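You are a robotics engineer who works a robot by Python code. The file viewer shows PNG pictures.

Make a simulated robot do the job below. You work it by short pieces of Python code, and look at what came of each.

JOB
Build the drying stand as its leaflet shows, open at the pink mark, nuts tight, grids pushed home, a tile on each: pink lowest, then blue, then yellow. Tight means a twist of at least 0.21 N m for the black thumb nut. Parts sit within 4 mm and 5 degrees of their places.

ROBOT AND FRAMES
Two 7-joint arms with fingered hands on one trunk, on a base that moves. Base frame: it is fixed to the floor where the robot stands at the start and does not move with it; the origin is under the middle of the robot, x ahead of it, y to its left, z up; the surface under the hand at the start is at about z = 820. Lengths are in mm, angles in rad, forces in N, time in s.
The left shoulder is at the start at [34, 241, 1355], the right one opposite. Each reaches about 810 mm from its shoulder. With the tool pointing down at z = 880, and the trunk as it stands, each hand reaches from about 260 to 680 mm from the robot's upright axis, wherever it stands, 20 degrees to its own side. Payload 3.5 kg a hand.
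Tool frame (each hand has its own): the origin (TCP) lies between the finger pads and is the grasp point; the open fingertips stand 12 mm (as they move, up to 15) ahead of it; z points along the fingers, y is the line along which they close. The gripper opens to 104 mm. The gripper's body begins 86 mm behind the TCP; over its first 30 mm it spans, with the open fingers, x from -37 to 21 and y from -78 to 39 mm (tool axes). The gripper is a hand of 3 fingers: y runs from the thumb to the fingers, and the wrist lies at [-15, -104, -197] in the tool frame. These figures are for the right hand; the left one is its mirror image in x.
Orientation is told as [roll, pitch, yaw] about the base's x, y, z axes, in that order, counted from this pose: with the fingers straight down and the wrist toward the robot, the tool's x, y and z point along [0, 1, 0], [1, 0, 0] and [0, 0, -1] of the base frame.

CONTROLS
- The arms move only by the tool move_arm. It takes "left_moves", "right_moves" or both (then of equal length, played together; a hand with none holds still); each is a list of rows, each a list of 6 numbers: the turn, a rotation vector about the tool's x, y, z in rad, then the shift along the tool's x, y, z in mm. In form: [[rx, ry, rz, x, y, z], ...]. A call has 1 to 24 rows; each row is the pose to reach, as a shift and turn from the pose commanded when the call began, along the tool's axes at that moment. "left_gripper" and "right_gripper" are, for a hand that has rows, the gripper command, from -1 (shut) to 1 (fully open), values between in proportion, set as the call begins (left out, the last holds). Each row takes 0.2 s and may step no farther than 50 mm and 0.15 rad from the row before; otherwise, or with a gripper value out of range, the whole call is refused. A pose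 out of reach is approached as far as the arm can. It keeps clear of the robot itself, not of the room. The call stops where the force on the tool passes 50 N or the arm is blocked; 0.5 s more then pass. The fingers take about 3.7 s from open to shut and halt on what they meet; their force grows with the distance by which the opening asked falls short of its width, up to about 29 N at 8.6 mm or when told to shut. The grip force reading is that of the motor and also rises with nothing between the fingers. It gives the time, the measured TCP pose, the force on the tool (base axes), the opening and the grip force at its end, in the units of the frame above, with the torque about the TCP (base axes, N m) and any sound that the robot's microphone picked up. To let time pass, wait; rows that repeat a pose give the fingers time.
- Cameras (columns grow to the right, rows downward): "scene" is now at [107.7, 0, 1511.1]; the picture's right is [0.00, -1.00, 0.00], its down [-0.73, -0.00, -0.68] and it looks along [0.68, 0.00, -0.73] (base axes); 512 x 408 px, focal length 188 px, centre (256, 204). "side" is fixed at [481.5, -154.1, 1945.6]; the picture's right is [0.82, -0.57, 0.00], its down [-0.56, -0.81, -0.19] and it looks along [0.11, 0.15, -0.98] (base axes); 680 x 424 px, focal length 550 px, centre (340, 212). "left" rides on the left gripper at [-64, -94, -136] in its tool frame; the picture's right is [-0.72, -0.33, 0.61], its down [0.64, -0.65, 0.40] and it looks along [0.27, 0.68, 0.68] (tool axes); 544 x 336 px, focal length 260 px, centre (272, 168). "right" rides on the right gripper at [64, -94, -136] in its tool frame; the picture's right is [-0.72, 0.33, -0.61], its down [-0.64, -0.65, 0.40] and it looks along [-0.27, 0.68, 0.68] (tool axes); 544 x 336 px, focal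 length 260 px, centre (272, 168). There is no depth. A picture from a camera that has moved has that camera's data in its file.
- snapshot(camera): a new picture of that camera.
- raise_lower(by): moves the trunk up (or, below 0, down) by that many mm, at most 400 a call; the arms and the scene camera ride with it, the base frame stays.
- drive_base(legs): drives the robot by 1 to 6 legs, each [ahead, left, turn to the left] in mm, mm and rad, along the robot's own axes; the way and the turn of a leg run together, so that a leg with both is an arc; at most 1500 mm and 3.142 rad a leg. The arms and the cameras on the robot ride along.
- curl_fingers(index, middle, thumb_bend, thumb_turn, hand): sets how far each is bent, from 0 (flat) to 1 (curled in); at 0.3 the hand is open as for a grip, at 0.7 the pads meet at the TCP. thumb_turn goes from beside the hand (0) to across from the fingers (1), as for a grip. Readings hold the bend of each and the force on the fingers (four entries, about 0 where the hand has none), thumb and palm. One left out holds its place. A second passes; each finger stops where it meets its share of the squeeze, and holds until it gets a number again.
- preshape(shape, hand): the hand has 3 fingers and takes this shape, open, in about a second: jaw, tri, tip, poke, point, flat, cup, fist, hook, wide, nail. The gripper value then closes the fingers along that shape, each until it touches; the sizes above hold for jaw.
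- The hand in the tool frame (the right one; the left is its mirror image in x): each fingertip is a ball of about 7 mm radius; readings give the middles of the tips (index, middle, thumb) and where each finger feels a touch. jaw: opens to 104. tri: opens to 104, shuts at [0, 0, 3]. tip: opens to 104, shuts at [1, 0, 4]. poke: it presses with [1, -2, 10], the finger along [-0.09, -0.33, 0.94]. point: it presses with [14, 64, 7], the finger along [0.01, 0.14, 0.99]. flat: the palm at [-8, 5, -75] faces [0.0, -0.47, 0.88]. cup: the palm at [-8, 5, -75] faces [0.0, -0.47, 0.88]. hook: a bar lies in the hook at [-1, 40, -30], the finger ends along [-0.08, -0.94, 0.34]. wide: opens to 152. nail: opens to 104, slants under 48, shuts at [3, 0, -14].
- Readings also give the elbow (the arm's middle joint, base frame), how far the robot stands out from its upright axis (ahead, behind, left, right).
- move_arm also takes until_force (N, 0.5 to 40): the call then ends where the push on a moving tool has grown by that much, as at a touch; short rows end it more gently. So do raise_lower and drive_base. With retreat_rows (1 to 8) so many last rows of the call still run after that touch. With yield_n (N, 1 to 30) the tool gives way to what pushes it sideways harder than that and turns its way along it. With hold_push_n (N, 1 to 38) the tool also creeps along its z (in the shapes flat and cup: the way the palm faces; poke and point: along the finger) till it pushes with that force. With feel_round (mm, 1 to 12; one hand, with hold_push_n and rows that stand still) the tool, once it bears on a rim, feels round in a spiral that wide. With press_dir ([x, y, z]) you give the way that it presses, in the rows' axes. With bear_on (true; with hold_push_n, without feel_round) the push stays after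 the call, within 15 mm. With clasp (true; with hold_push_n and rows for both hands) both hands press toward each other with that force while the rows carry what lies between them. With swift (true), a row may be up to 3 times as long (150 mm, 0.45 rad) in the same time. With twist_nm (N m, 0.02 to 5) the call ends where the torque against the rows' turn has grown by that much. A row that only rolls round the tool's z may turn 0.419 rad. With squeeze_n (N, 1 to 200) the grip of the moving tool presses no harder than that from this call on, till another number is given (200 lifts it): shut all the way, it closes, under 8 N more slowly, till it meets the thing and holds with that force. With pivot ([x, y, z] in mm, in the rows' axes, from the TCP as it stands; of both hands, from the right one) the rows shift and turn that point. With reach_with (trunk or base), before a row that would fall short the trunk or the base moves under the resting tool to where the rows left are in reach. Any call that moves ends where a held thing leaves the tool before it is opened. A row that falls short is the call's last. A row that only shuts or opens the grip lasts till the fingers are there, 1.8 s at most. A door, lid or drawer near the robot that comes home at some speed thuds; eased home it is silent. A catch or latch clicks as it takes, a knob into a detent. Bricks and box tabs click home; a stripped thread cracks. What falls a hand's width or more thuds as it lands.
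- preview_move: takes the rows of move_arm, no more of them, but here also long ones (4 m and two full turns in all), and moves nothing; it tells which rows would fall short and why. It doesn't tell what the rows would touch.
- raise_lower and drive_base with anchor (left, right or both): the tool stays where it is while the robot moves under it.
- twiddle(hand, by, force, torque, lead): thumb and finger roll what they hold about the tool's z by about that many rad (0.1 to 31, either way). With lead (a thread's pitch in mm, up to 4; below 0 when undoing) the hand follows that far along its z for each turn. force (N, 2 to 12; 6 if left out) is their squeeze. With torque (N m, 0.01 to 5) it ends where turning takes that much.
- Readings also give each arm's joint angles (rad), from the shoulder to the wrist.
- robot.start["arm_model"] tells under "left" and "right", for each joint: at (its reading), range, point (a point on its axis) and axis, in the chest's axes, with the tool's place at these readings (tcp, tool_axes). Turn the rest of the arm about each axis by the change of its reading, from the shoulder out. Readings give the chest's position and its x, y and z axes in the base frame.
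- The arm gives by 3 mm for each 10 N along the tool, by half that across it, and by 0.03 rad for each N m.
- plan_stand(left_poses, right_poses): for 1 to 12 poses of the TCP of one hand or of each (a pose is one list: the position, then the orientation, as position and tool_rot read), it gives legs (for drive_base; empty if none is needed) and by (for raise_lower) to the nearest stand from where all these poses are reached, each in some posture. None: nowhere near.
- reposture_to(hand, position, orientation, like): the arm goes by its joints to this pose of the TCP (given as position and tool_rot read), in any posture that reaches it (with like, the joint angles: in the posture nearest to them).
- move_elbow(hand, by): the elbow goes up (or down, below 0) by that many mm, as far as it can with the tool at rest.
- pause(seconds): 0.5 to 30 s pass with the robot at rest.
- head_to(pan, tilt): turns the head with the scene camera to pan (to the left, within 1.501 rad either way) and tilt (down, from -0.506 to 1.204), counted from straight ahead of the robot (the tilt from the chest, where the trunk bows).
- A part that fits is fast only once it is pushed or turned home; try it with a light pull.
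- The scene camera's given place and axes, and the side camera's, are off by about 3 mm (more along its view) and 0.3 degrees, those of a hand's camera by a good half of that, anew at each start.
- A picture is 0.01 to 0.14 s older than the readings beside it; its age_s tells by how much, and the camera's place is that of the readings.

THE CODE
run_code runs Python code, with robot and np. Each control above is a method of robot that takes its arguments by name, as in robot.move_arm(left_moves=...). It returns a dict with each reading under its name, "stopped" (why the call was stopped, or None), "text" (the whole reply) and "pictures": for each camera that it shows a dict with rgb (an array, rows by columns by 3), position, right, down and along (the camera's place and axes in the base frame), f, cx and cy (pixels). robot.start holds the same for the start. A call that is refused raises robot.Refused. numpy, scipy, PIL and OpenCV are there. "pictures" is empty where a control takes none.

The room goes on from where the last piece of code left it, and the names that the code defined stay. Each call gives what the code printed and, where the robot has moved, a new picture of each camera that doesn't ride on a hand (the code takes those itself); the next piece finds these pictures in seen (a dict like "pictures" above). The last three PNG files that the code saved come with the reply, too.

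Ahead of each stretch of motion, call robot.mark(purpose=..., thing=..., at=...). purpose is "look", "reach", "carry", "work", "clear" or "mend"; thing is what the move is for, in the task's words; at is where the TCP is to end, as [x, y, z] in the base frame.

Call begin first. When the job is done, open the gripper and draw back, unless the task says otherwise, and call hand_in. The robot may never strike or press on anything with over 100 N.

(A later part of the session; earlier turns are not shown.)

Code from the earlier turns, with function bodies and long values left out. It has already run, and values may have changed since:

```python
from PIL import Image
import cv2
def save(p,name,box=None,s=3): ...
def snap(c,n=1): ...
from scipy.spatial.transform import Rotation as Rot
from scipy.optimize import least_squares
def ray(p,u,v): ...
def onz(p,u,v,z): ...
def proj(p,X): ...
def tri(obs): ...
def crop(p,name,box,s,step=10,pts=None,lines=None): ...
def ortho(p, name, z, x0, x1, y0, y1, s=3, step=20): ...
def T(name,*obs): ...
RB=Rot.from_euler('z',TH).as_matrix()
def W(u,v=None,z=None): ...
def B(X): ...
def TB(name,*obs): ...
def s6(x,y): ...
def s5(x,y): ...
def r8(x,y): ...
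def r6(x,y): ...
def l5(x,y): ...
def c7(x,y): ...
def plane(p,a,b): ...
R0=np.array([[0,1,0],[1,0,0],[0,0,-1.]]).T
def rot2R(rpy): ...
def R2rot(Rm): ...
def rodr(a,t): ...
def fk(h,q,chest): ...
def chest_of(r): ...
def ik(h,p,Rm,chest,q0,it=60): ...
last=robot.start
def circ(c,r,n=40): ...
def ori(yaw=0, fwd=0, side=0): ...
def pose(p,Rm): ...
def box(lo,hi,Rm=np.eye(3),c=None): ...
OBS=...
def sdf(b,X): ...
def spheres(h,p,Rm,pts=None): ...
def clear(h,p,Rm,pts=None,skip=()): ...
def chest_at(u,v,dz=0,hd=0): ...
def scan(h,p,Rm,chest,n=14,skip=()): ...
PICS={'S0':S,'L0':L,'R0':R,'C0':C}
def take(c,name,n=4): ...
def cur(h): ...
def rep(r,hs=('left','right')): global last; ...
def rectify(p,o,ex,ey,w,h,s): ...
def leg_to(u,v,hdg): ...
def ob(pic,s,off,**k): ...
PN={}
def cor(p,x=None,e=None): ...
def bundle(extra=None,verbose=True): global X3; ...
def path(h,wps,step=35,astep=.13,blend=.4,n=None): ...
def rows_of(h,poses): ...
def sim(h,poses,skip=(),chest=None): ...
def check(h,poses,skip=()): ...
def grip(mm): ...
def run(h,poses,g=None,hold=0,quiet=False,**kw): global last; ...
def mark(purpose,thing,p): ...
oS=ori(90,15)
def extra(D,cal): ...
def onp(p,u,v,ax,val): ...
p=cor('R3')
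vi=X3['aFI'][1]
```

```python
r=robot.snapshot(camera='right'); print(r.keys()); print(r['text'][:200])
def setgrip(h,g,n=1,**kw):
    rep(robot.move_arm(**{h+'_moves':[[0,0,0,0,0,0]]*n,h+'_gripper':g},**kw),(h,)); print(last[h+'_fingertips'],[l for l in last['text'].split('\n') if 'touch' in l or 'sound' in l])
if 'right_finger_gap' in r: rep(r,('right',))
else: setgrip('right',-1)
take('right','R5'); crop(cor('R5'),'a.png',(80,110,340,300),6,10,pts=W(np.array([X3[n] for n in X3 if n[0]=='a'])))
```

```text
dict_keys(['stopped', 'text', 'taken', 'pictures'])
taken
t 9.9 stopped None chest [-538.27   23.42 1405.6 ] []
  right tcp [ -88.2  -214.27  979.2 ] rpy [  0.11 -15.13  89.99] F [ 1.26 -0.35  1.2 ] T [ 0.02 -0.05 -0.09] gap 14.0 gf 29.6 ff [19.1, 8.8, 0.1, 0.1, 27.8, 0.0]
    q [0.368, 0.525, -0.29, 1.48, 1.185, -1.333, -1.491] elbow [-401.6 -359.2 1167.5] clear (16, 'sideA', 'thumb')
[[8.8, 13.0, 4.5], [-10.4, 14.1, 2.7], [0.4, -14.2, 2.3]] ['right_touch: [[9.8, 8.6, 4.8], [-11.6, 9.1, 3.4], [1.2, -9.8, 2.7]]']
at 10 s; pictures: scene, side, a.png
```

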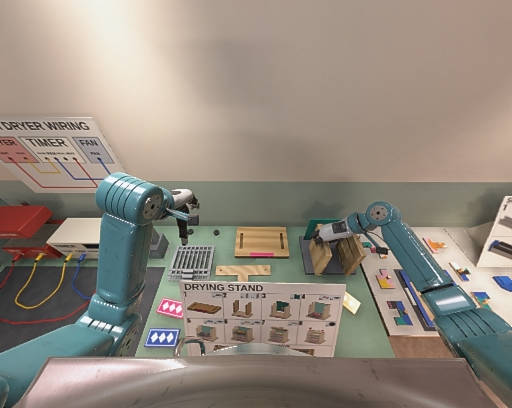

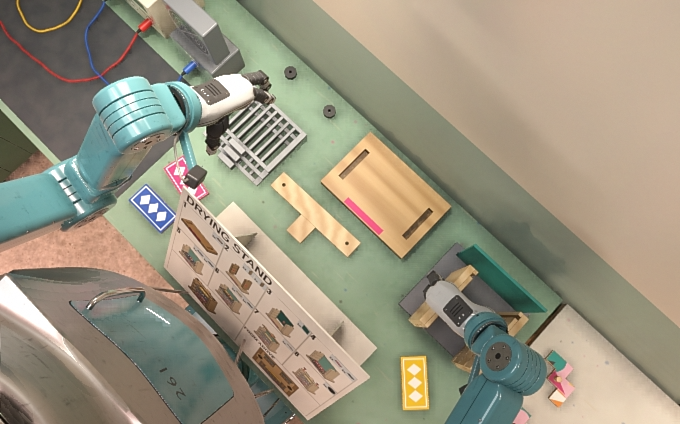

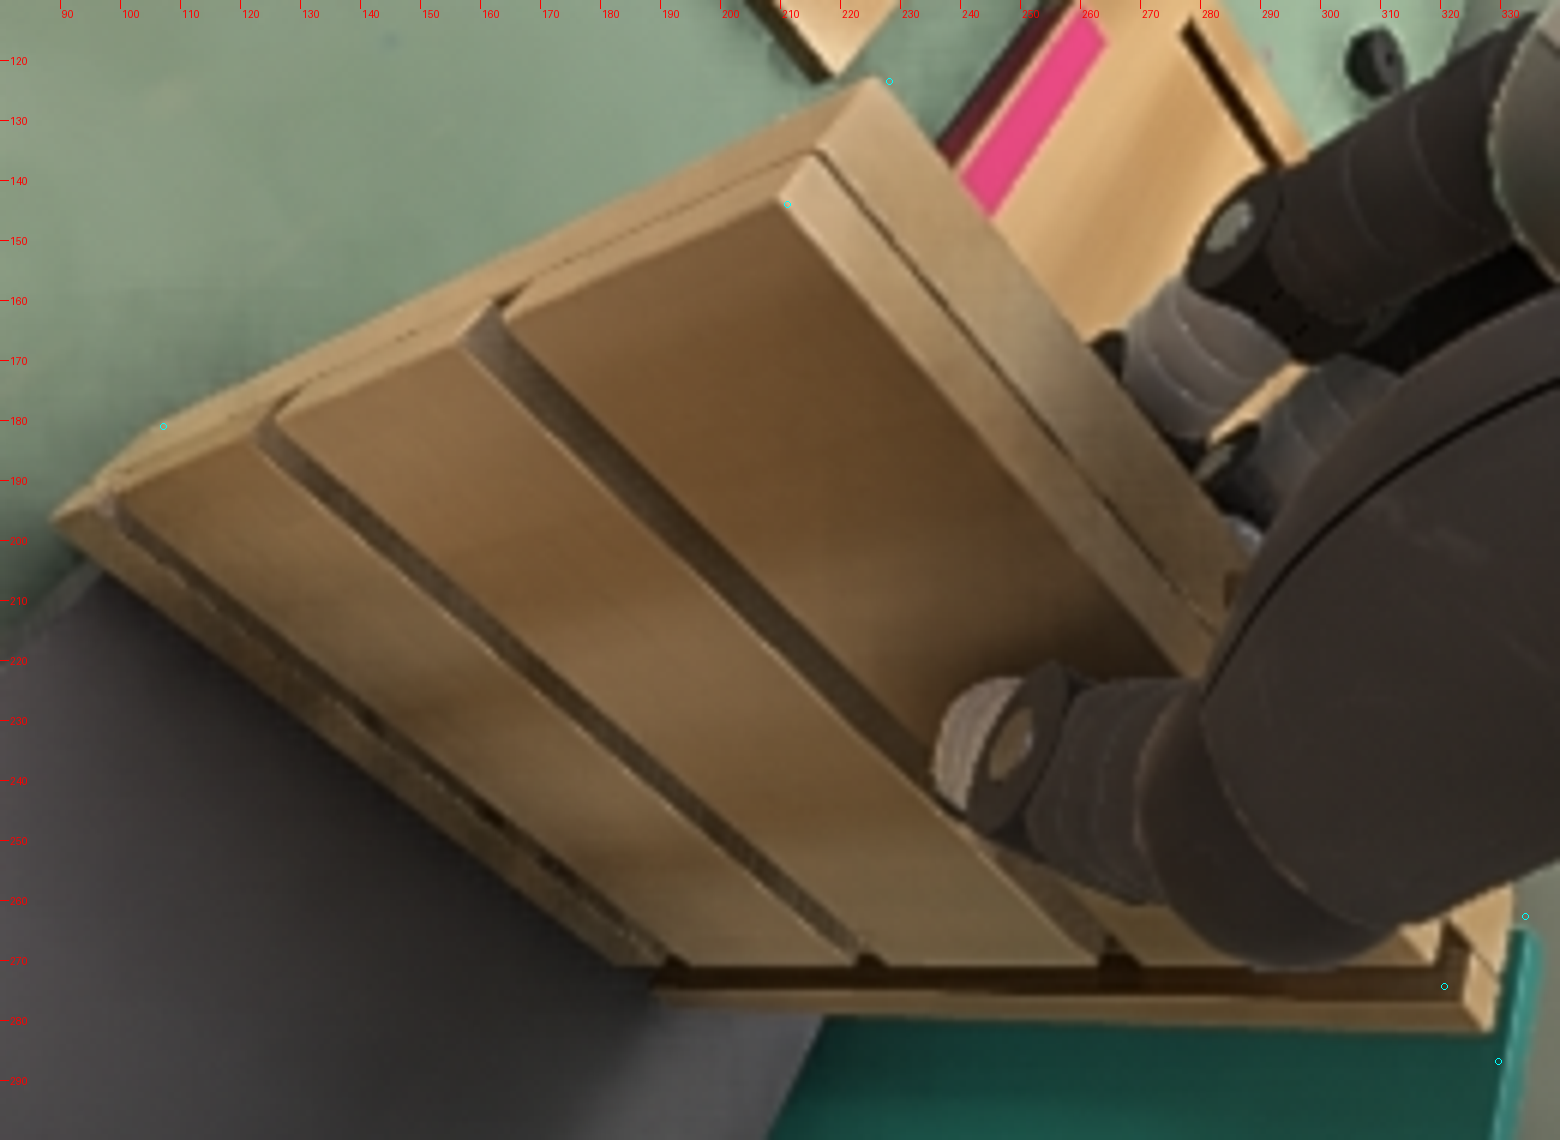

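```python
gA=cur('right'); pA=B(gA[0]); print(pA)
del OBS['sideA']
dA=np.array([1.0+87.9,89.6+211.5,0]); tA=pA+dA+[0,0,2]
mark('carry','left side of the drying stand',tA)
up=[(W(pA+[0,0,z]),gA[1]) for z in (3,9,17,28)]
run('right',up)
take('right','R6')
crop(cor('R4'),'a.png',(80,110,340,300),6,10)
crop(cor('R4'),'b.png',(190,30,340,160),8,10)
crop(cor('R6'),'c.png',(80,110,340,300),6,10)
```

```text
[ -88.2  -214.27  979.2 ]
t 11.2 stopped None chest [-538.19   23.3  1405.6 ] []
  right tcp [ -91.36 -214.25 1006.5 ] rpy [  0.05 -15.01  89.99] F [-0.39  0.08 -2.1 ] T [ 0.03  0.   -0.01] gap 12.6 gf 28.9 ff [17.4, 9.1, 0.0, 0.1, 26.5, 0.0]
    q [0.38, 0.552, -0.279, 1.56, 1.196, -1.382, -1.419] elbow [-398.2  -368.24 1169.6 ] clear (78, 'sideB', 'thumb')
at 11 s; pictures: scene, side, a.png, b.png, c.png
```

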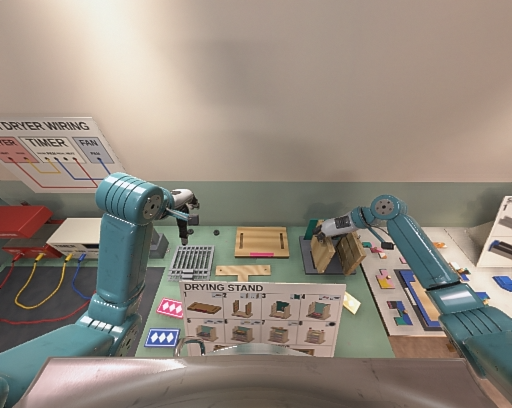

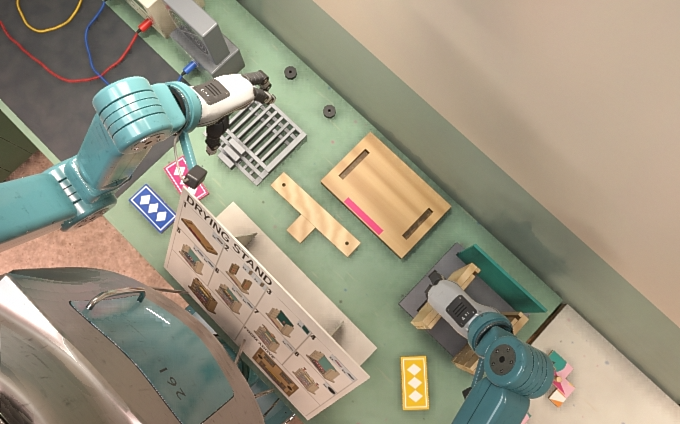

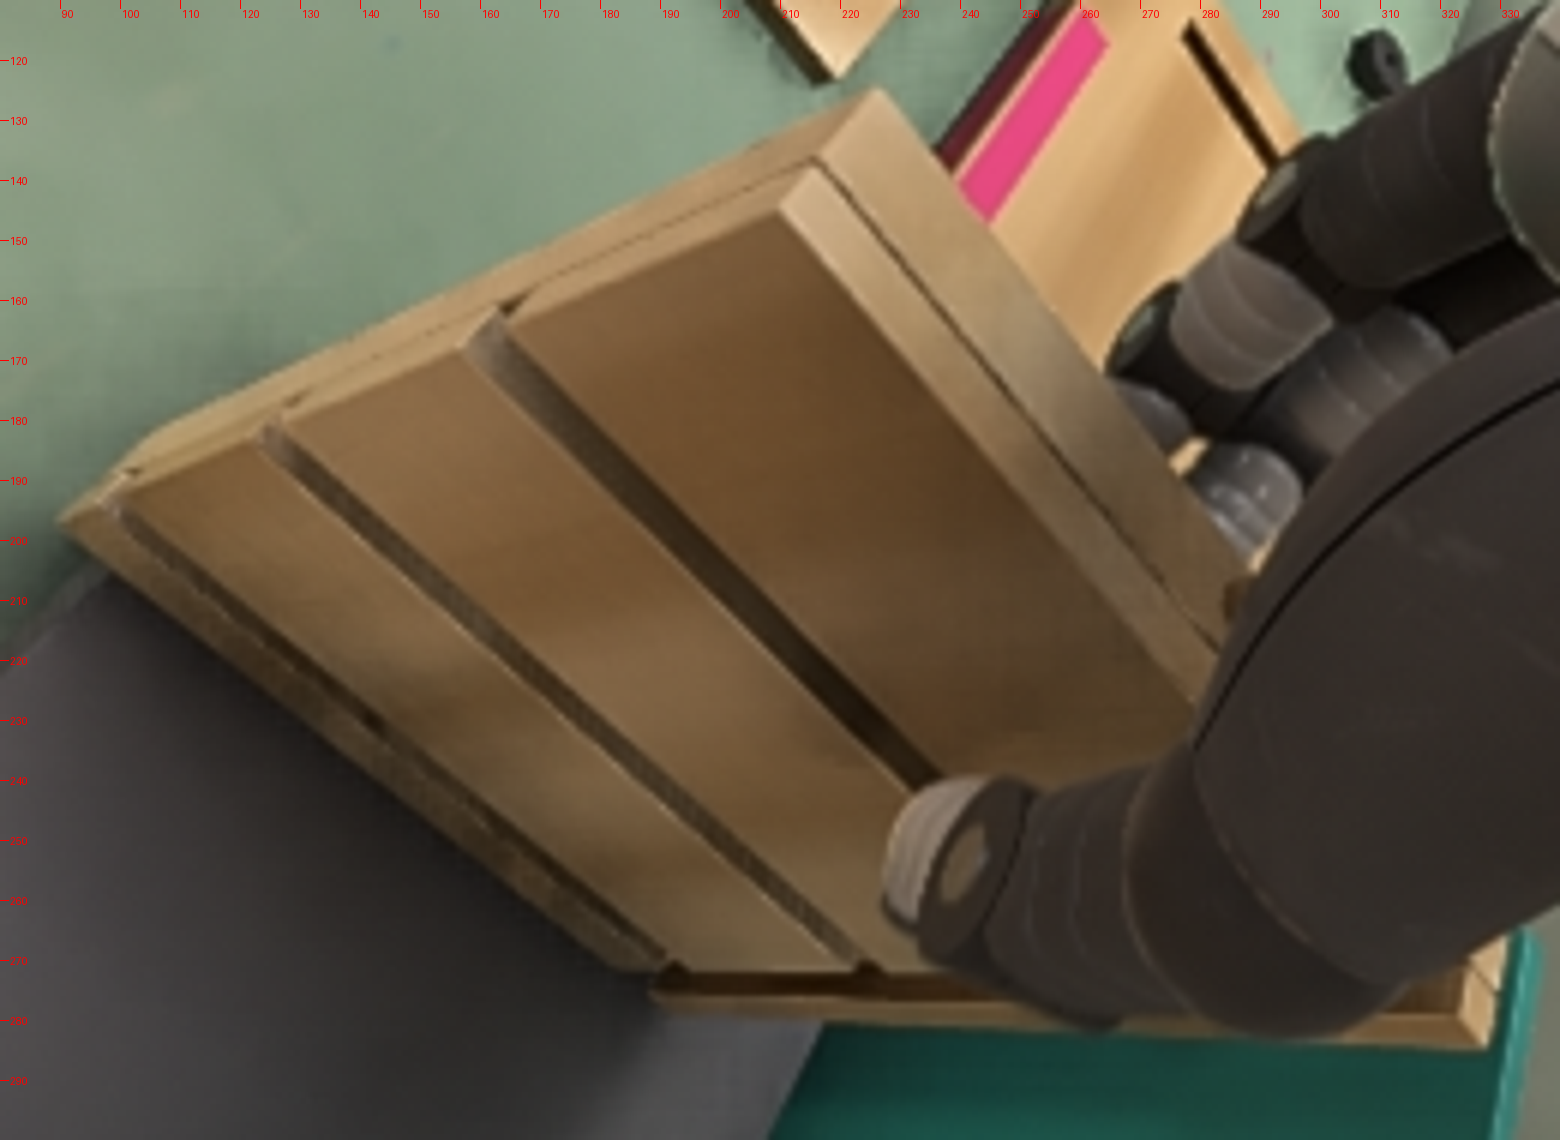

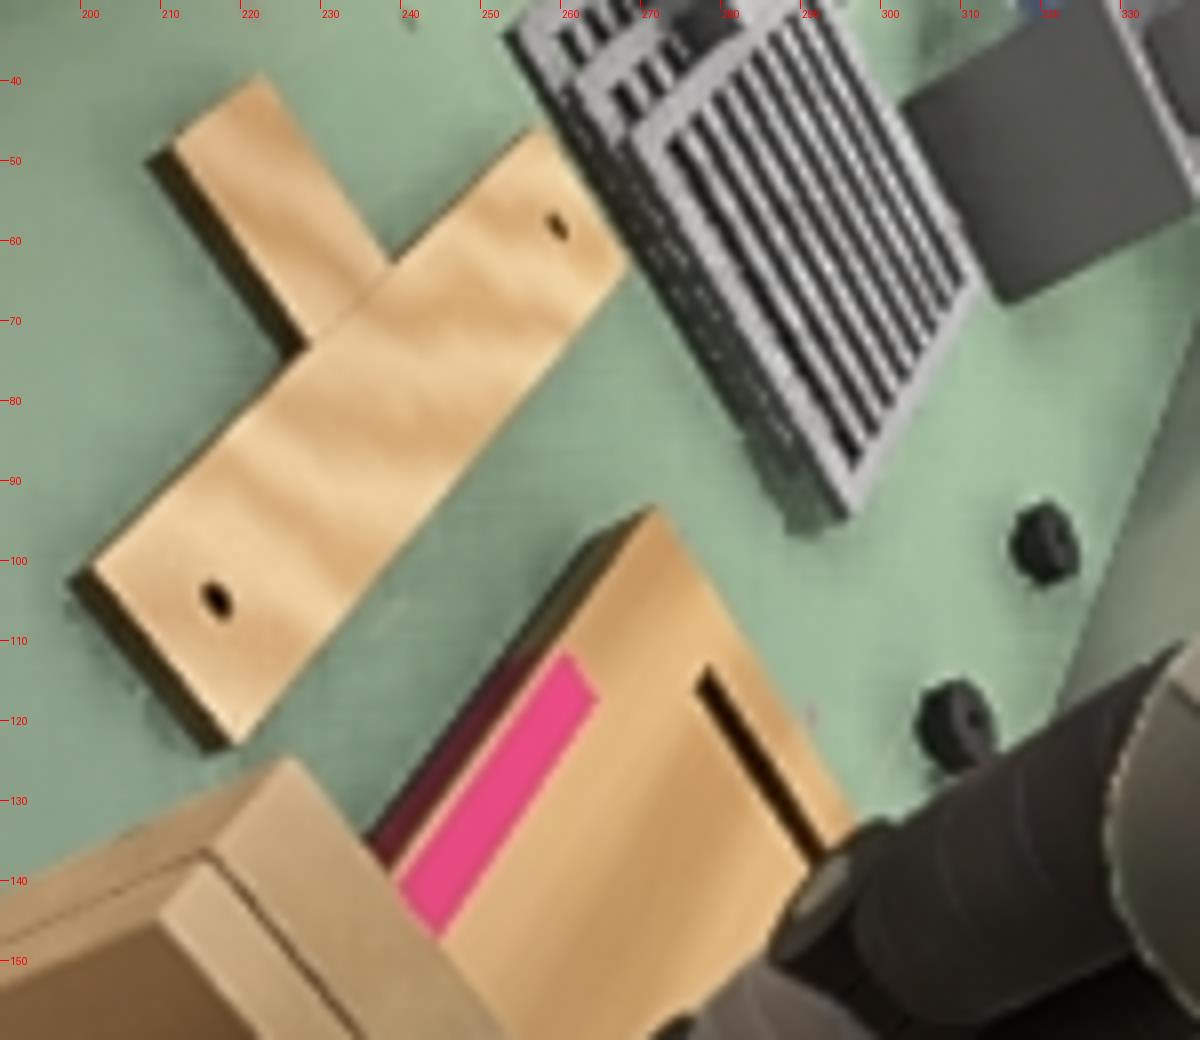

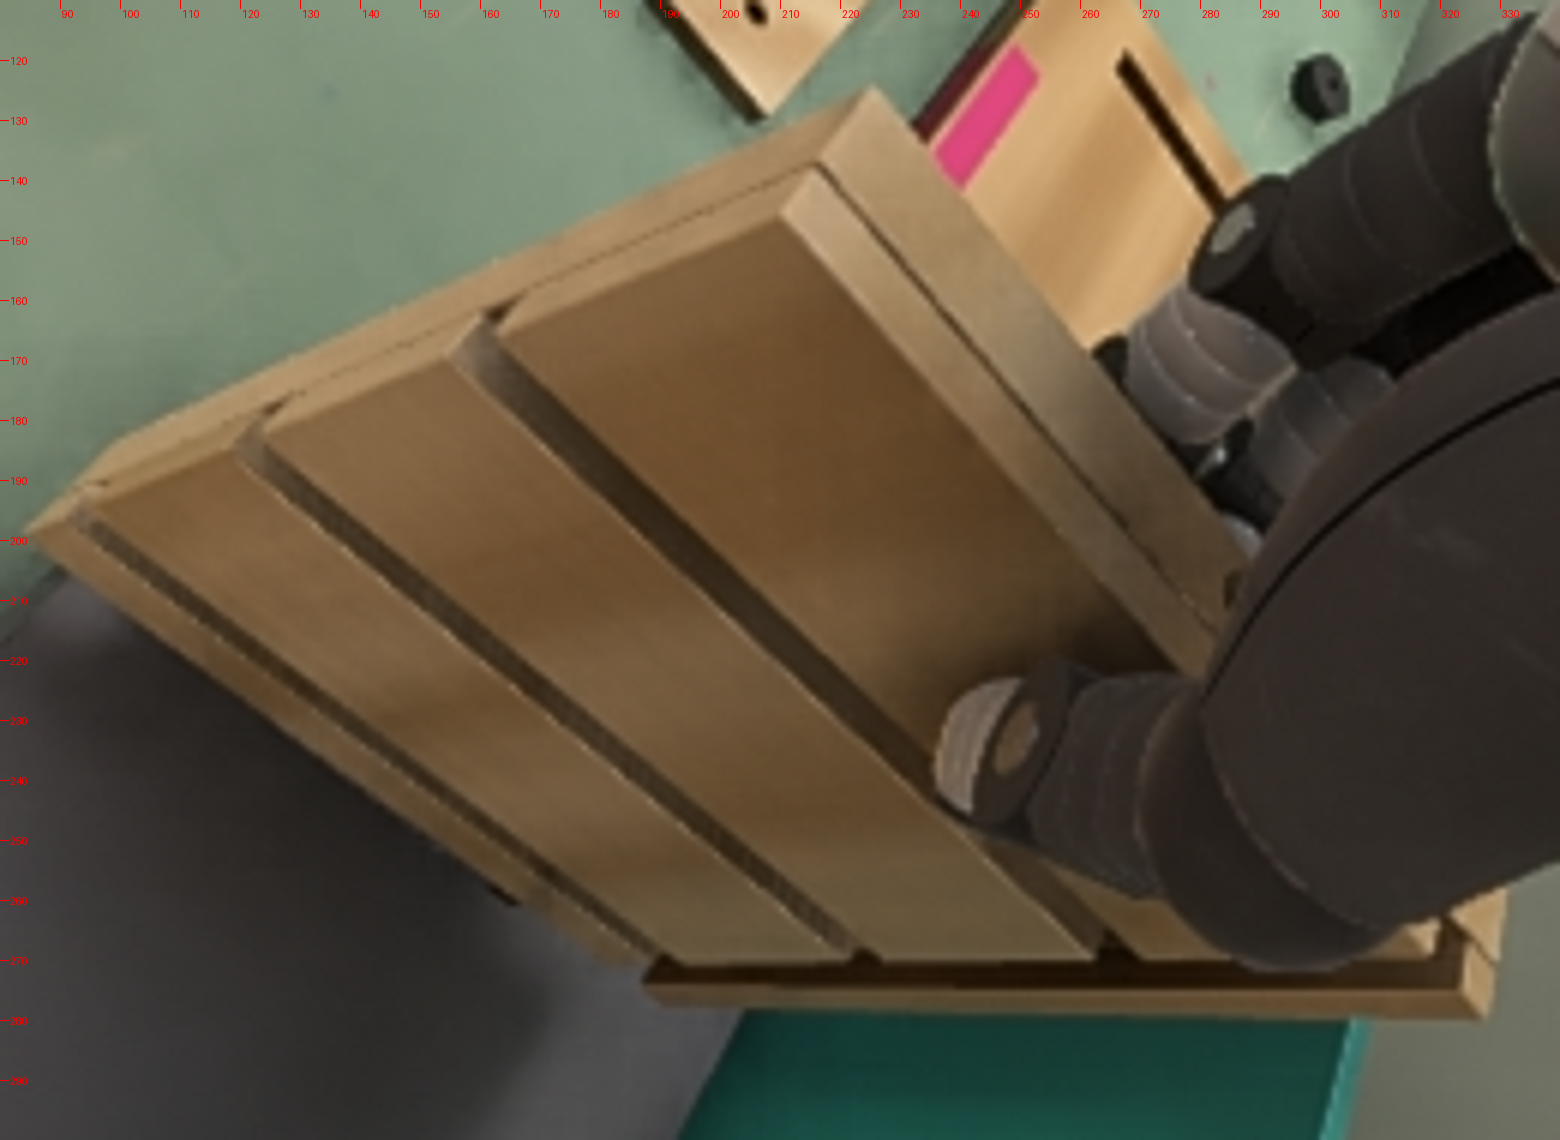

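```python
ob('R4',6,(80,110),aFO=(879,86),aFI=(778,209),aFIb=(57,519),aBI=(1486,1050),aFOb=(152,431),aBIb=(669,1014))
ob('R3',7,(70,150),aBIb=(690,930),aBI=(1411,979))
ob('R4',8,(190,30),bFL=(657,503),pFL=(564,648),pBL=(600,699),lFL=(709,664),lFR=(695,686),dot=(812,716),hL=(557,227),hR=(217,600),tBR=(239,747),gBR=(849,512),n1=(974,719),n2=(1060,540))
ob('R6',6,(80,110),pFL=(1016,42),pBL=(1042,77),lFL=(1127,50),lFR=(1114,68),dot=(1212,82),tBR=(771,117),n1=(1333,84),hR=(756,11))
bundle(extra)
for k in PN: print(k,PN[k])
```

```text
cost 126.02522362629342 408
side [-0.26 -0.91  0.08  1.77 -1.87 -2.49] [2.   1.98 2.18 1.99 2.01 2.04]
scene [ 0.68 -0.69 -3.57  0.71 -2.16 -0.64] [2.26 2.15 2.03 2.64 2.72 2.32]
left [-0.74  0.25  2.58  3.73 -1.11  0.71] [1.09 1.14 1.35 1.95 1.82 1.54]
right [ 1.    1.89  0.28 -1.34  0.93  0.98] [1.03 0.61 1.14 1.38 1.04 1.36]
bBL [ 75.37 114.62 842.67] [0.8 0.8 1.7] 0.9
bFL [-74.11 114.74 842.52] [0.6 0.7 1.7] 1.3
bFR [ -74.81 -113.36  842.63] [0.5 0.5 1.7] 0.6
bBR [  74.94 -114.55  842.67] [0.7 0.6 1.7] 0.4
lBL [ 41.75  96.23 842.66] [0.7 0.7 1.7] 0.7
lBR [ 41.66  84.15 842.72] [0.7 0.7 1.7] 0.4
lFL [-39.11  96.12 842.65] [0.6 0.7 1.7] 0.4
lFR [-39.33  84.32 842.69] [0.6 0.6 1.7] 0.4
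rBL [ 41.53 -83.65 842.59] [0.6 0.5 1.7] 0.4
rBR [ 41.3  -95.43 842.66] [0.7 0.6 1.7] 0.4
rFL [-39.66 -83.43 842.71] [0.5 0.5 1.7] 0.2
rFR [-39.84 -95.25 842.62] [0.5 0.5 1.7] 0.3
hL [-130.13  166.96  829.44] [0.6 0.8 1.7] 0.3
hR [-127.11  -12.79  829.4 ] [0.5 0.5 1.7] 0.3
n1 [ 50.35 210.67 837.11] [0.9 1.  1.8] 0.6
n2 [ 55.69 333.18 835.84] [1.1 1.3 1.9] 0.2
gBR [-21.52 207.43 838.44] [0.8 0.9 1.9] 0.7
pBL [-58.33  50.24 842.77] [0.5 0.6 1.7] 0.4
pFL [-70.88  50.41 842.74] [0.5 0.6 1.7] 0.6
pBR [-58.52 -49.48 842.75] [0.5 0.5 1.7] 0.6
pFR [-70.98 -49.57 842.7 ] [0.5 0.5 1.7] 0.4
dot [  9.29 160.59 821.06] [0.8 0.8 1.8] 0.5
tBL [-111.49  187.45  829.46] [0.7 0.8 1.7] 0.4
tBR [-106.88  -32.42  829.37] [0.5 0.5 1.7] 0.4
kTL [   8.78 -188.84  983.98] [0.9 0.6 1.8] 0.7
aBO [ -22.51 -206.48  999.26] [0.6 0.5 1.6] 0.3
aBI [ -23.54 -224.74  999.46] [0.5 0.5 1.5] 0.5
aFO [-153.22 -206.2   999.21] [0.4 0.4 1.5] 0.6
rkBL [  28.2  -172.27  839.79] [0.9 0.6 2. ] 0.5
rkFL [-142.58 -172.26  836.46] [0.5 0.5 1.8] 0.6
sA [ -88.36 -211.97 1019.03] [0.5 0.5 1.6] 0.3
sB [ -88.9  -332.04 1019.05] [0.7 1.  2. ] 0.2
aFOb [-153.28 -206.29  841.37] [0.5 0.5 1.9] 0.7
aGI [ -37.32 -224.35  999.32] [0.6 0.6 1.6] 0.1
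aFI [-153.28 -224.7   999.25] [0.4 0.5 1.6] 0.5
aFIb [-154.18 -226.16  846.99] [1.  2.2 7.2] 0.1
aBIb [ -32.14 -228.68  852.41] [3.6 1.9 6.3] 0.0
C0 [-0.    0.01  0.03 -0.07 -0.09  0.05]
C2 [ 0.01 -0.02 -0.04  0.1   0.01 -0.08]
L0 [ 0.04 -0.02 -0.14  0.29  0.57 -0.36]
L1 [ 0.01  0.11  0.04 -0.91 -0.16 -0.36]
L2 [-0.07 -0.08  0.14  0.99 -0.52  0.86]
R0 [ 0.24  0.1   0.02 -0.3   1.05  0.38]
R1 [ 0.05 -0.1  -0.17  1.15 -0.62  0.37]
R2 [-0.39  0.07  0.28 -0.54 -0.35 -1.13]
S0 [-0.   -0.01  0.    0.07 -0.07 -0.1 ]
R3 [-0.15 -0.05  0.05 -1.09  0.22  0.6 ]
R4 [ 0.67  0.06 -0.13  0.51  1.12 -0.09]
R6 [-0.23 -0.03 -0.03  0.13 -1.29 -0.14]
at 11 s; pictures: none, as the robot has not moved
```

```python
def PM(x): return np.array(x[:3]),Rot.from_rotvec(np.radians(x[3:6])).as_matrix()
def app(x,M): t,Rm=PM(x); return np.array(M,float)@Rm.T+t
def fitpts(x0,obs,sig=[20,20,20,10,10,10]):
    x0=np.array(x0,float)
    def f(x): return np.r_[np.concatenate([(proj(p,W(app(x,m)))-uv)/.4 for p,m,uv in obs]),(x-x0)/sig]
    s=least_squares(f,x0); print('pts fit',s.x,'sd',np.sqrt(np.diag(np.linalg.inv(s.jac.T@s.jac))),'res',(s.fun[:-6]*.4).round(1)); return s.x
def find_edges(p,x,edges,rad,n=8,thr=4):
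    img=cv2.GaussianBlur(p['rgb'].astype(np.float32),(0,0),.6); out=[]
    ts=np.arange(-rad-1,rad+1.01,.25)
    for a,b in edges:
        a=np.array(a,float);b=np.array(b,float)
        for t in (np.arange(n)+.5)/n:
            m=a+(b-a)*t; q=proj(p,W(app(x,[m,m+(b-a)*.01]))); d=q[1]-q[0]; d/=np.linalg.norm(d); nn=np.array([-d[1],d[0]])
            if not(rad+3<q[0,0]<img.shape[1]-rad-3 and rad+3<q[0,1]<img.shape[0]-rad-3): continue
            G=q[0]+ts[:,None,None]*nn+np.arange(-2,2.1,1)[None,:,None]*d-.5
            pr=cv2.remap(img,G[...,0].astype(np.float32),G[...,1].astype(np.float32),cv2.INTER_CUBIC).mean(1)
            g=np.linalg.norm(pr[4:]-pr[:-4],axis=1); tt=ts[2:-2]; i=g.argmax()
            if i==0 or i==len(g)-1 or g[i]<thr: continue
            o=tt[i]+.25*.5*(g[i-1]-g[i+1])/(g[i-1]-2*g[i]+g[i+1]-1e-9)
            out.append((p,m,nn,q[0]+o*nn))
    return out
def fitedges(x0,views,sig=[20,20,20,10,10,10],rads=(3,2,1.5),prior=None,n=8):
    x=np.array(x0,float); x0=x.copy() if prior is None else np.array(prior,float)
    for rad in rads:
        Es=[find_edges(p,x,e,rad,n) for p,e in views]; Es=[(E[0][0],np.array([e[1] for e in E]),np.array([e[2] for e in E]),np.array([e[3] for e in E])) for E in Es if E]
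        def f(y): return np.r_[np.concatenate([((proj(p,W(app(y,m)))-q)*nn).sum(1)/.4 for p,m,nn,q in Es]),(y-x0)/sig]
        s=least_squares(f,x,loss='soft_l1'); x=s.x
    print('edge fit',x,'sd',np.sqrt(np.diag(np.linalg.inv(s.jac.T@s.jac))),'n',len(s.fun)-6,'rms',round(float(np.sqrt(np.mean(s.fun[:-6]**2))*.4),2)); return x
def show(p,name,box,s,items):
    crop(p,name,box,s,10 if s>3 else 20,lines=[W(app(x,e)) for x,E in items for e in E])
def seg(a,b,t0=0.,t1=1.): a=np.array(a,float);b=np.array(b,float); return [a+(b-a)*t0,a+(b-a)*t1]
# side model: origin at shoulder under stud; sgn=+1 for the left side (outer face at +v)
HH=158.;HU=65.2;VO=5.6;VI=-12.8
EA=[seg([-HU,VO,HH],[-HU,VO,0]),seg([-HU,VO,HH],[HU,VO,HH],0.02,.4),seg([-HU,VI,HH],[HU,VI,HH],0.02,.45),seg([-HU,VI,0],[HU,VI,0],.02,.7),seg([HU,VI,0],[HU,VI,HH]),seg([-HU,VI,HH],[-HU,VI,HH-38]),seg([-HU,VI,HH-52],[-HU,VI,HH-85])]
p4=cor('R4'); x=fitedges([-88.2,-211.9,841.3,0,0,0],[(p4,EA)]); x=fitedges([-88.2,-211.9,841.3,0,0,0],[(cor('R3'),EA)])
p6=cor('R6')
def px(s,off,x,y): return np.array([off[0]+x/s,off[1]+y/s])
x=fitpts([-91,-212,869,0,0,0],[(p6,m,px(6,(80,110),*a)) for m,a in [([-HU,VO,HH],(873,84)),([-HU,VI,HH],(781,212)),([-HU,VI,0],(24,531)),([HU,VI,HH],(1487,1020)),([HU,VI,0],(662,1008))]])
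xA=fitedges(x,[(p6,EA)]); show(p6,'a.png',(80,110,340,300),5,[(xA,EA)])
def tcp_for(h,xnow,xgoal):
    p,Rm=cur(h); t0,Ra=PM(xnow); t1,Rb=PM(xgoal); D=Rb@Ra.T
    return D@(B(p)-t0)+t1, RB@D@RB.T@Rm
g=tcp_for('right',xA,[1.2,90.2,842.7+24,0,0,-.1]); print(g[0])
pp=path('right',[(B(cur('right')[0])+[10,50,10],cur('right')[1]),(g[0]+[-12,-45,12],g[1]),g],step=32); check('right',pp)
```

```text
edge fit [ -88.21 -211.85  841.3    -0.09    0.03    0.31] sd [0.19 0.16 0.46 0.1  0.09 0.14] n 56 rms 0.25
edge fit [ -88.76 -212.75  842.39   -0.07    0.16    0.28] sd [0.3  0.21 0.82 0.1  0.13 0.15] n 55 rms 0.29
pts fit [ -91.47 -213.68  868.12   -1.33    0.94    2.01] sd [0.29 0.26 0.35 0.12 0.09 0.15] res [ 0.2 -0.  -0.  -0.1 -0.4 -0.  -0.5  0.1  0.8  0.1]
edge fit [ -91.55 -214.29  869.13   -1.32    0.91    2.48] sd [0.21 0.17 0.43 0.1  0.1  0.13] n 55 rms 0.17
[  -0.86   87.11 1004.02]
right rows 11 worst (41, 'leaflet', 'fore', 6) ikerr 0.1 q [ 0.82 -0.15 -0.6   0.84  0.8  -1.04 -1.2 ] elbow [-289.25 -155.64 1216.09]
preview: every row is in reach
right fingertips at the last pose, as now bent (base frame): [[674.0, 97.0, 998.0], [692.0, 101.0, 1003.0], [685.0, 71.0, 1001.0]]
at 11 s; pictures: scene, side, a.png
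```

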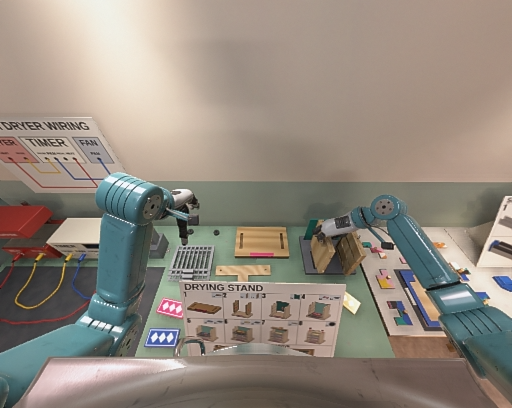

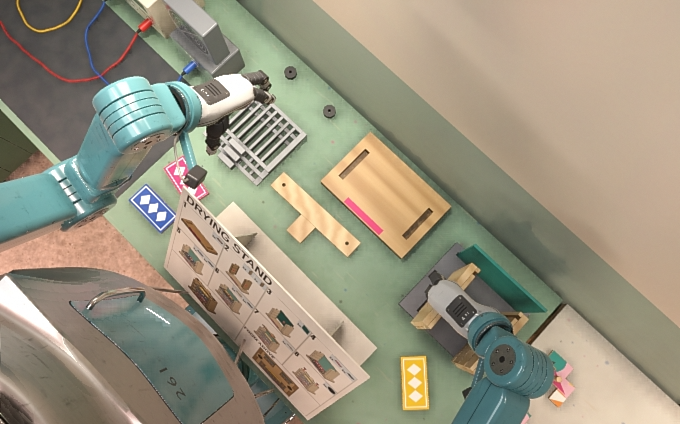

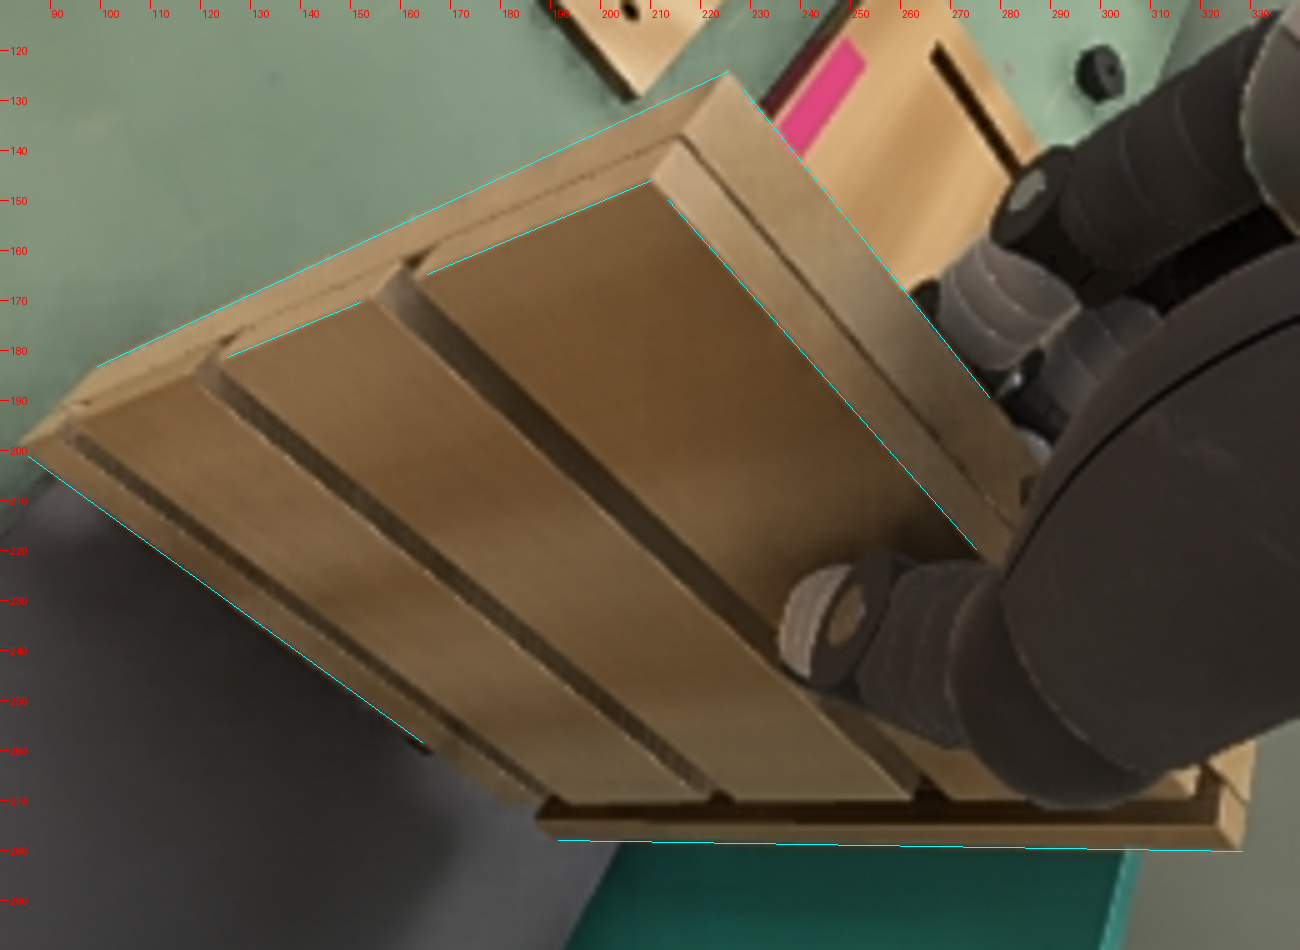

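```python
run('right',pp); print(g[0],np.degrees(Rot.from_matrix(RB.T@g[1]@R0.T).as_euler('XYZ')))
take('right','R7');take('left','L7');take('side','S7')
xA=fitedges([1.2,90.2,866.7,0,0,0],[(cor('R7'),EA)],rads=(5,3,2,1.5))
ZB=842.7
def rect(u0,u1,v0,v1,z): return [seg([u0,v0,z],[u1,v0,z],.05,.95),seg([u1,v0,z],[u1,v1,z],.05,.95),seg([u1,v1,z],[u0,v1,z],.05,.95),seg([u0,v1,z],[u0,v0,z],.05,.95)]
EB=rect(-75.3,74.3,-114.3,114.3,0)+rect(-40.5,40.5,83.9,95.8,0)+rect(-40.5,40.5,-95.8,-83.9,0)+rect(-71.9,-59.4,-50,50,0)
xB=np.array([1.0,.35,ZB,0,0,-.1])
show(cor('R7'),'a.png',(40,110,340,336),5,[(xA,EA),(xB,EB)])
show(cor('L7'),'b.png',(330,60,544,230),7,[(xA,EA),(xB,EB)])
```

```text
t 13.9 stopped None chest [-538.21   23.2  1405.6 ] []
  right tcp [   1.45   86.73 1002.6 ] rpy [  0.32 -16.01  87.43] F [-0.45  0.29 -2.3 ] T [0.01 0.02 0.02] gap 12.8 gf 28.8 ff [17.9, 9.6, 0.0, 0.0, 27.5, 0.1]
    q [0.904, -0.086, -0.831, 0.803, 1.002, -0.949, -1.14] elbow [-275.32 -169.8  1232.6 ] clear (84, 'wall', 'wrist')
[  -0.86   87.11 1004.02] [  0.66 -15.94  87.32]
edge fit [  6.25  93.83 862.09   0.31  -1.46  -1.53] sd [0.34 0.26 0.77 0.16 0.14 0.24] n 56 rms 0.71
at 14 s; pictures: scene, side, a.png, b.png
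```

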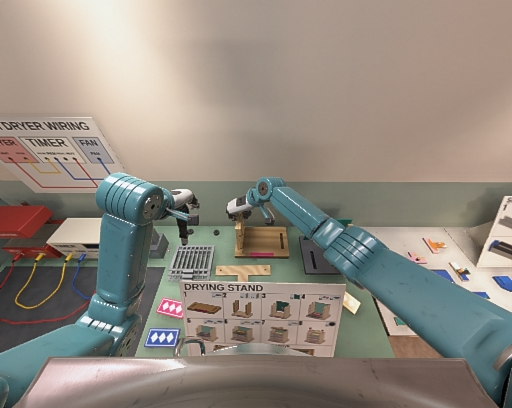

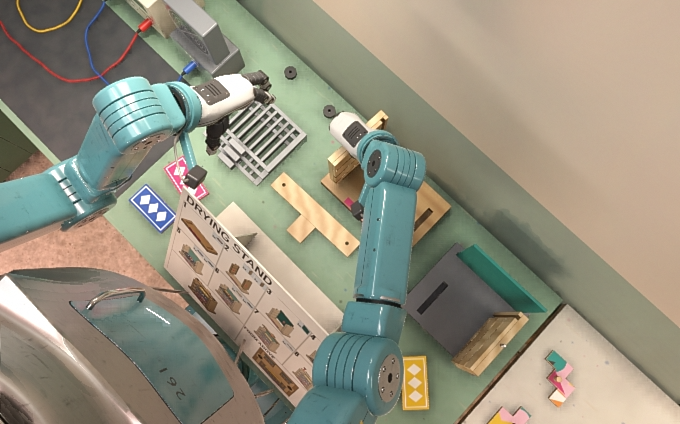

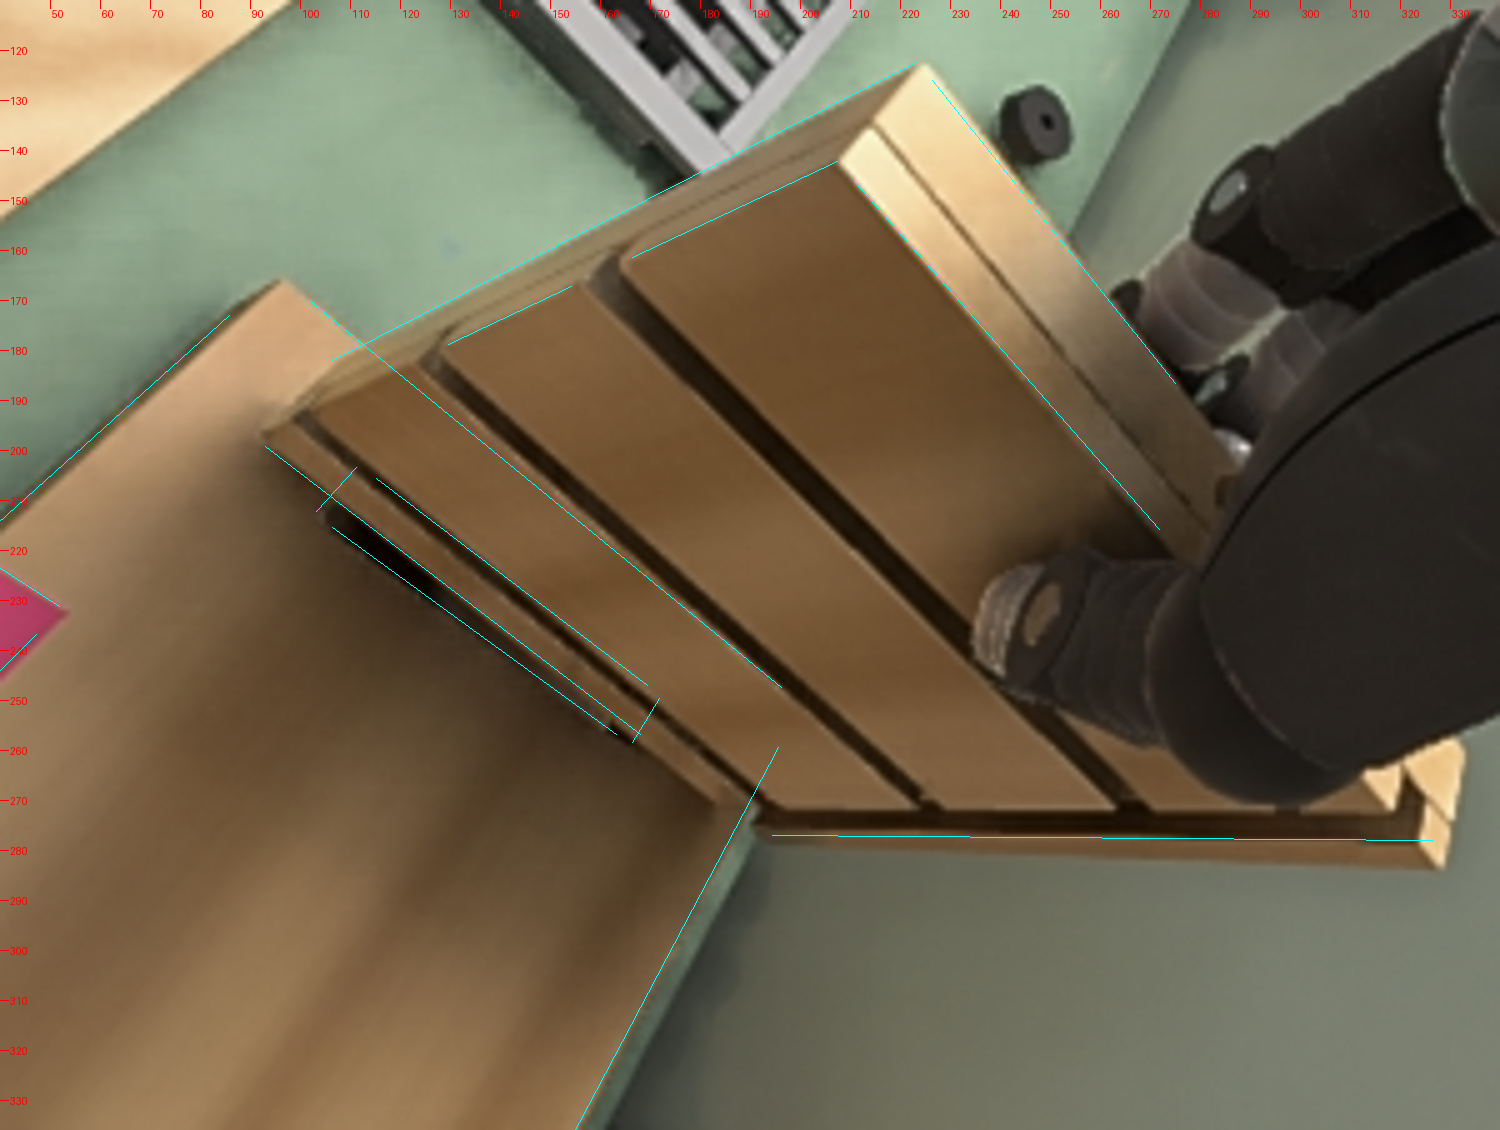

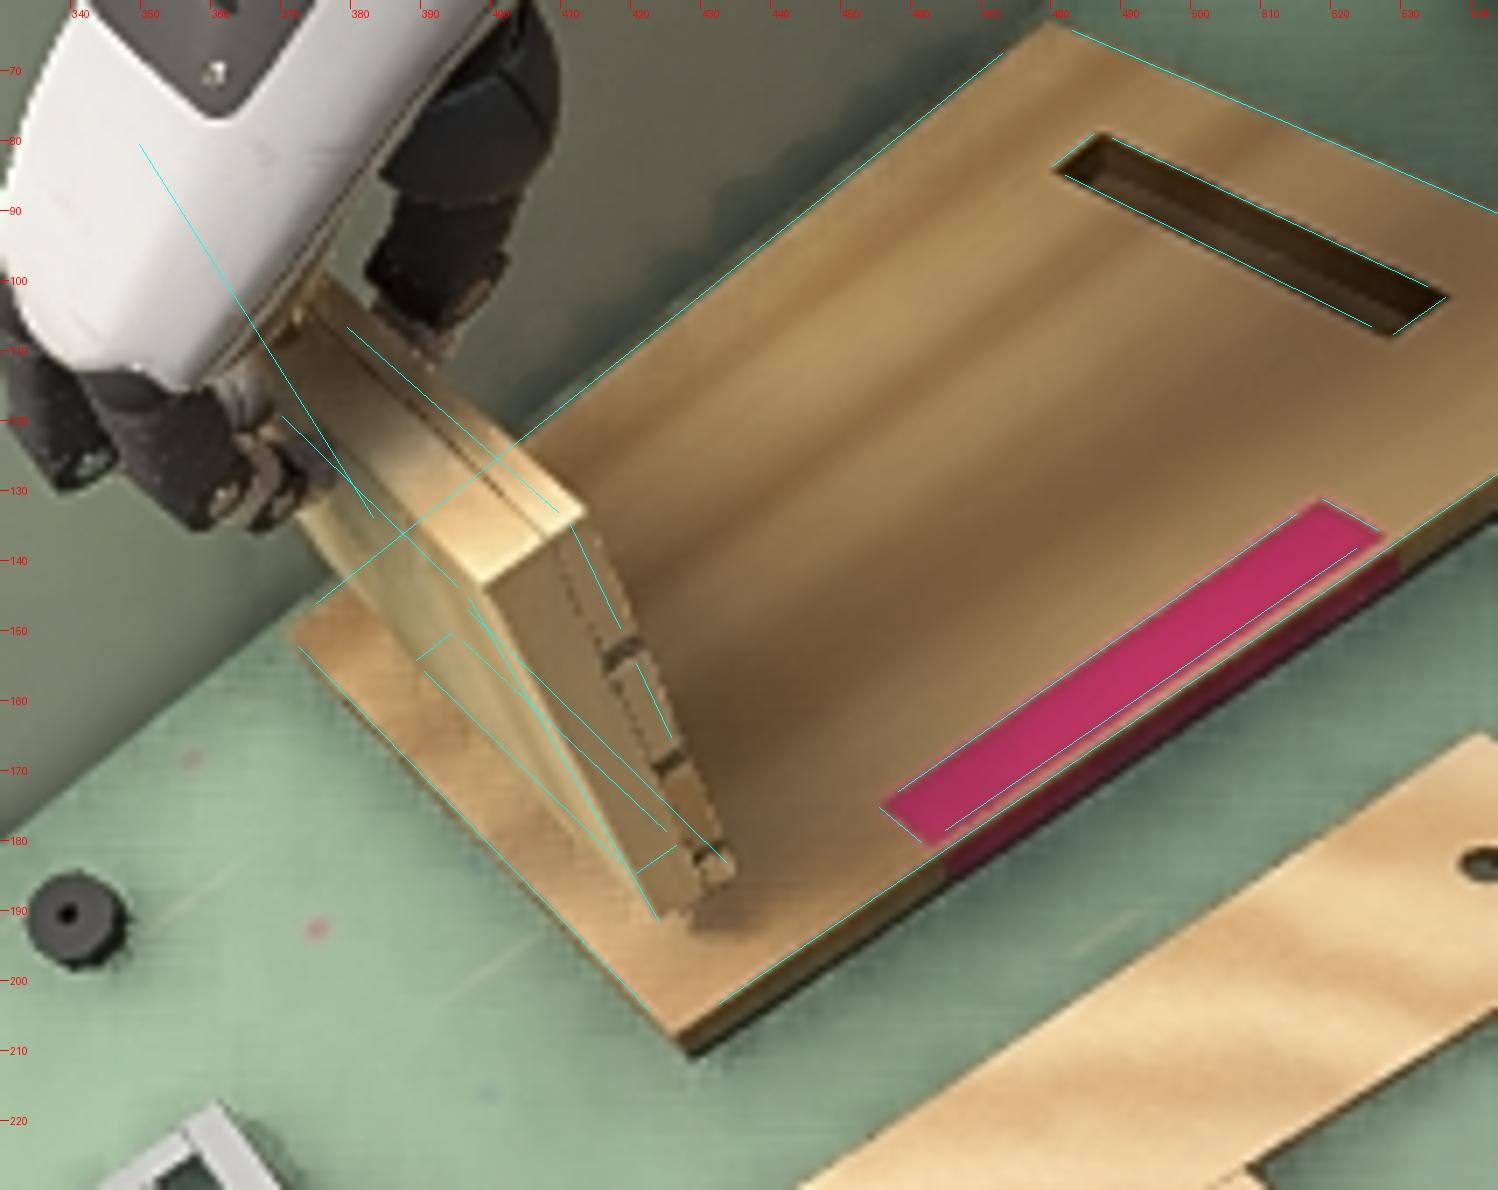

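```python
def refcam(name,items=(),pts=(),sig=[.7,.7,.7,2,2,2]):
    e=PN.get(name,np.zeros(6))
    for rad in (3,1.5):
        p=cor(PICS[name],None,e); E=[(W(app(x,a[1])),a[2],a[3]) for x,ed in items for a in find_edges(p,x,ed,rad)]
        def f(y):
            q=cor(PICS[name],None,y)
            return np.r_[[((proj(q,X)-uv)@nn)/.5 for X,nn,uv in E],np.ravel([(proj(q,W(X))-uv)/.4 for X,uv in pts]),y/sig]
        s=least_squares(f,e,loss='soft_l1'); e=s.x
    PN[name]=e; print('cam',name,e,'n',len(E),'rms',round(float(np.sqrt(np.mean(s.fun[:-6]**2))*.5),2))
refcam('R7',[(xB,[EB[3],seg(*EB[2],.93,1),seg(*EB[1],0,.8),EB[13],EB[14]])],[(X3['n1'],px(5,(40,110),1047,121))])
refcam('L7',[(xB,[EB[0],EB[2],seg(*EB[1],0,.6)]+EB[8:])],[(X3['n1'],px(7,(330,60),68,913)),(X3['dot'],px(7,(330,60),317,929))])
p7,l7=cor('R7'),cor('L7')
o1=[(p7,m,px(5,(40,110),*a)) for m,a in [([-HU,VO,HH],(923,61)),([-HU,VI,HH],(838,161)),([-HU,VI,0],(260,435)),([HU,VI,HH],(1444,869))]]
o2=[(l7,m,px(7,(330,60),*a)) for m,a in [([-HU,VO,HH],(479,584)),([-HU,VI,HH],(585,510)),([-HU,VI,0],(737,874)),([-HU,VO,0],(662,925))]]
fitpts([1.2,90.2,866.7,0,0,0],o1); x=fitpts([1.2,90.2,866.7,0,0,0],o1+o2)
EAL=[seg([-HU,VO,HH],[HU,VO,HH],0.0,.2),seg([-HU,VI,HH],[HU,VI,HH],0,.3),seg([-HU,VO,HH],[-HU,VI,HH],.1,.9),seg([-HU,VO,HH],[-HU,VO,0],.05,.9)]
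fitedges(x,[(p7,EA)],rads=(2,1.5))
xA=fitedges(x,[(p7,EA),(l7,EAL)],rads=(2,1.5))
show(p7,'a.png',(40,110,340,336),5,[(xA,EA),(xB,EB)])
show(l7,'b.png',(330,60,544,230),7,[(xA,EAL),(xB,EB)])
s7=cor('S7'); crop(s7,'c.png',(400,270,460,325),16)
```

```text
cam R7 [-0.49 -0.75  0.23 -0.3  -1.64  0.24] n 24 rms 13.96
cam L7 [-0.41  0.1  -0.24  0.2  -0.32 -0.95] n 77 rms 0.23
pts fit [  5.78  92.78 864.33   0.97  -1.78  -2.69] sd [0.37 0.38 0.38 0.17 0.11 0.21] res [-0.  0. -0. -0. -0. -0.  0. -0.]
pts fit [  5.34  93.02 864.64   1.13  -1.63  -2.49] sd [0.25 0.31 0.24 0.12 0.09 0.16] res [ 0.2  0.1  0.2  0.3 -0.2 -0.4  0.2  0.   0.5  0.6  0.2  0.5  0.1 -0.2 -0.2 -0.4]
edge fit [  5.18  92.42 864.68   0.96  -1.65  -2.52] sd [0.23 0.17 0.45 0.1  0.1  0.15] n 56 rms 0.31
edge fit [  5.11  92.47 864.82   1.03  -1.61  -2.53] sd [0.2  0.14 0.15 0.06 0.1  0.08] n 88 rms 0.33
at 14 s; pictures: a.png, b.png, c.png
```

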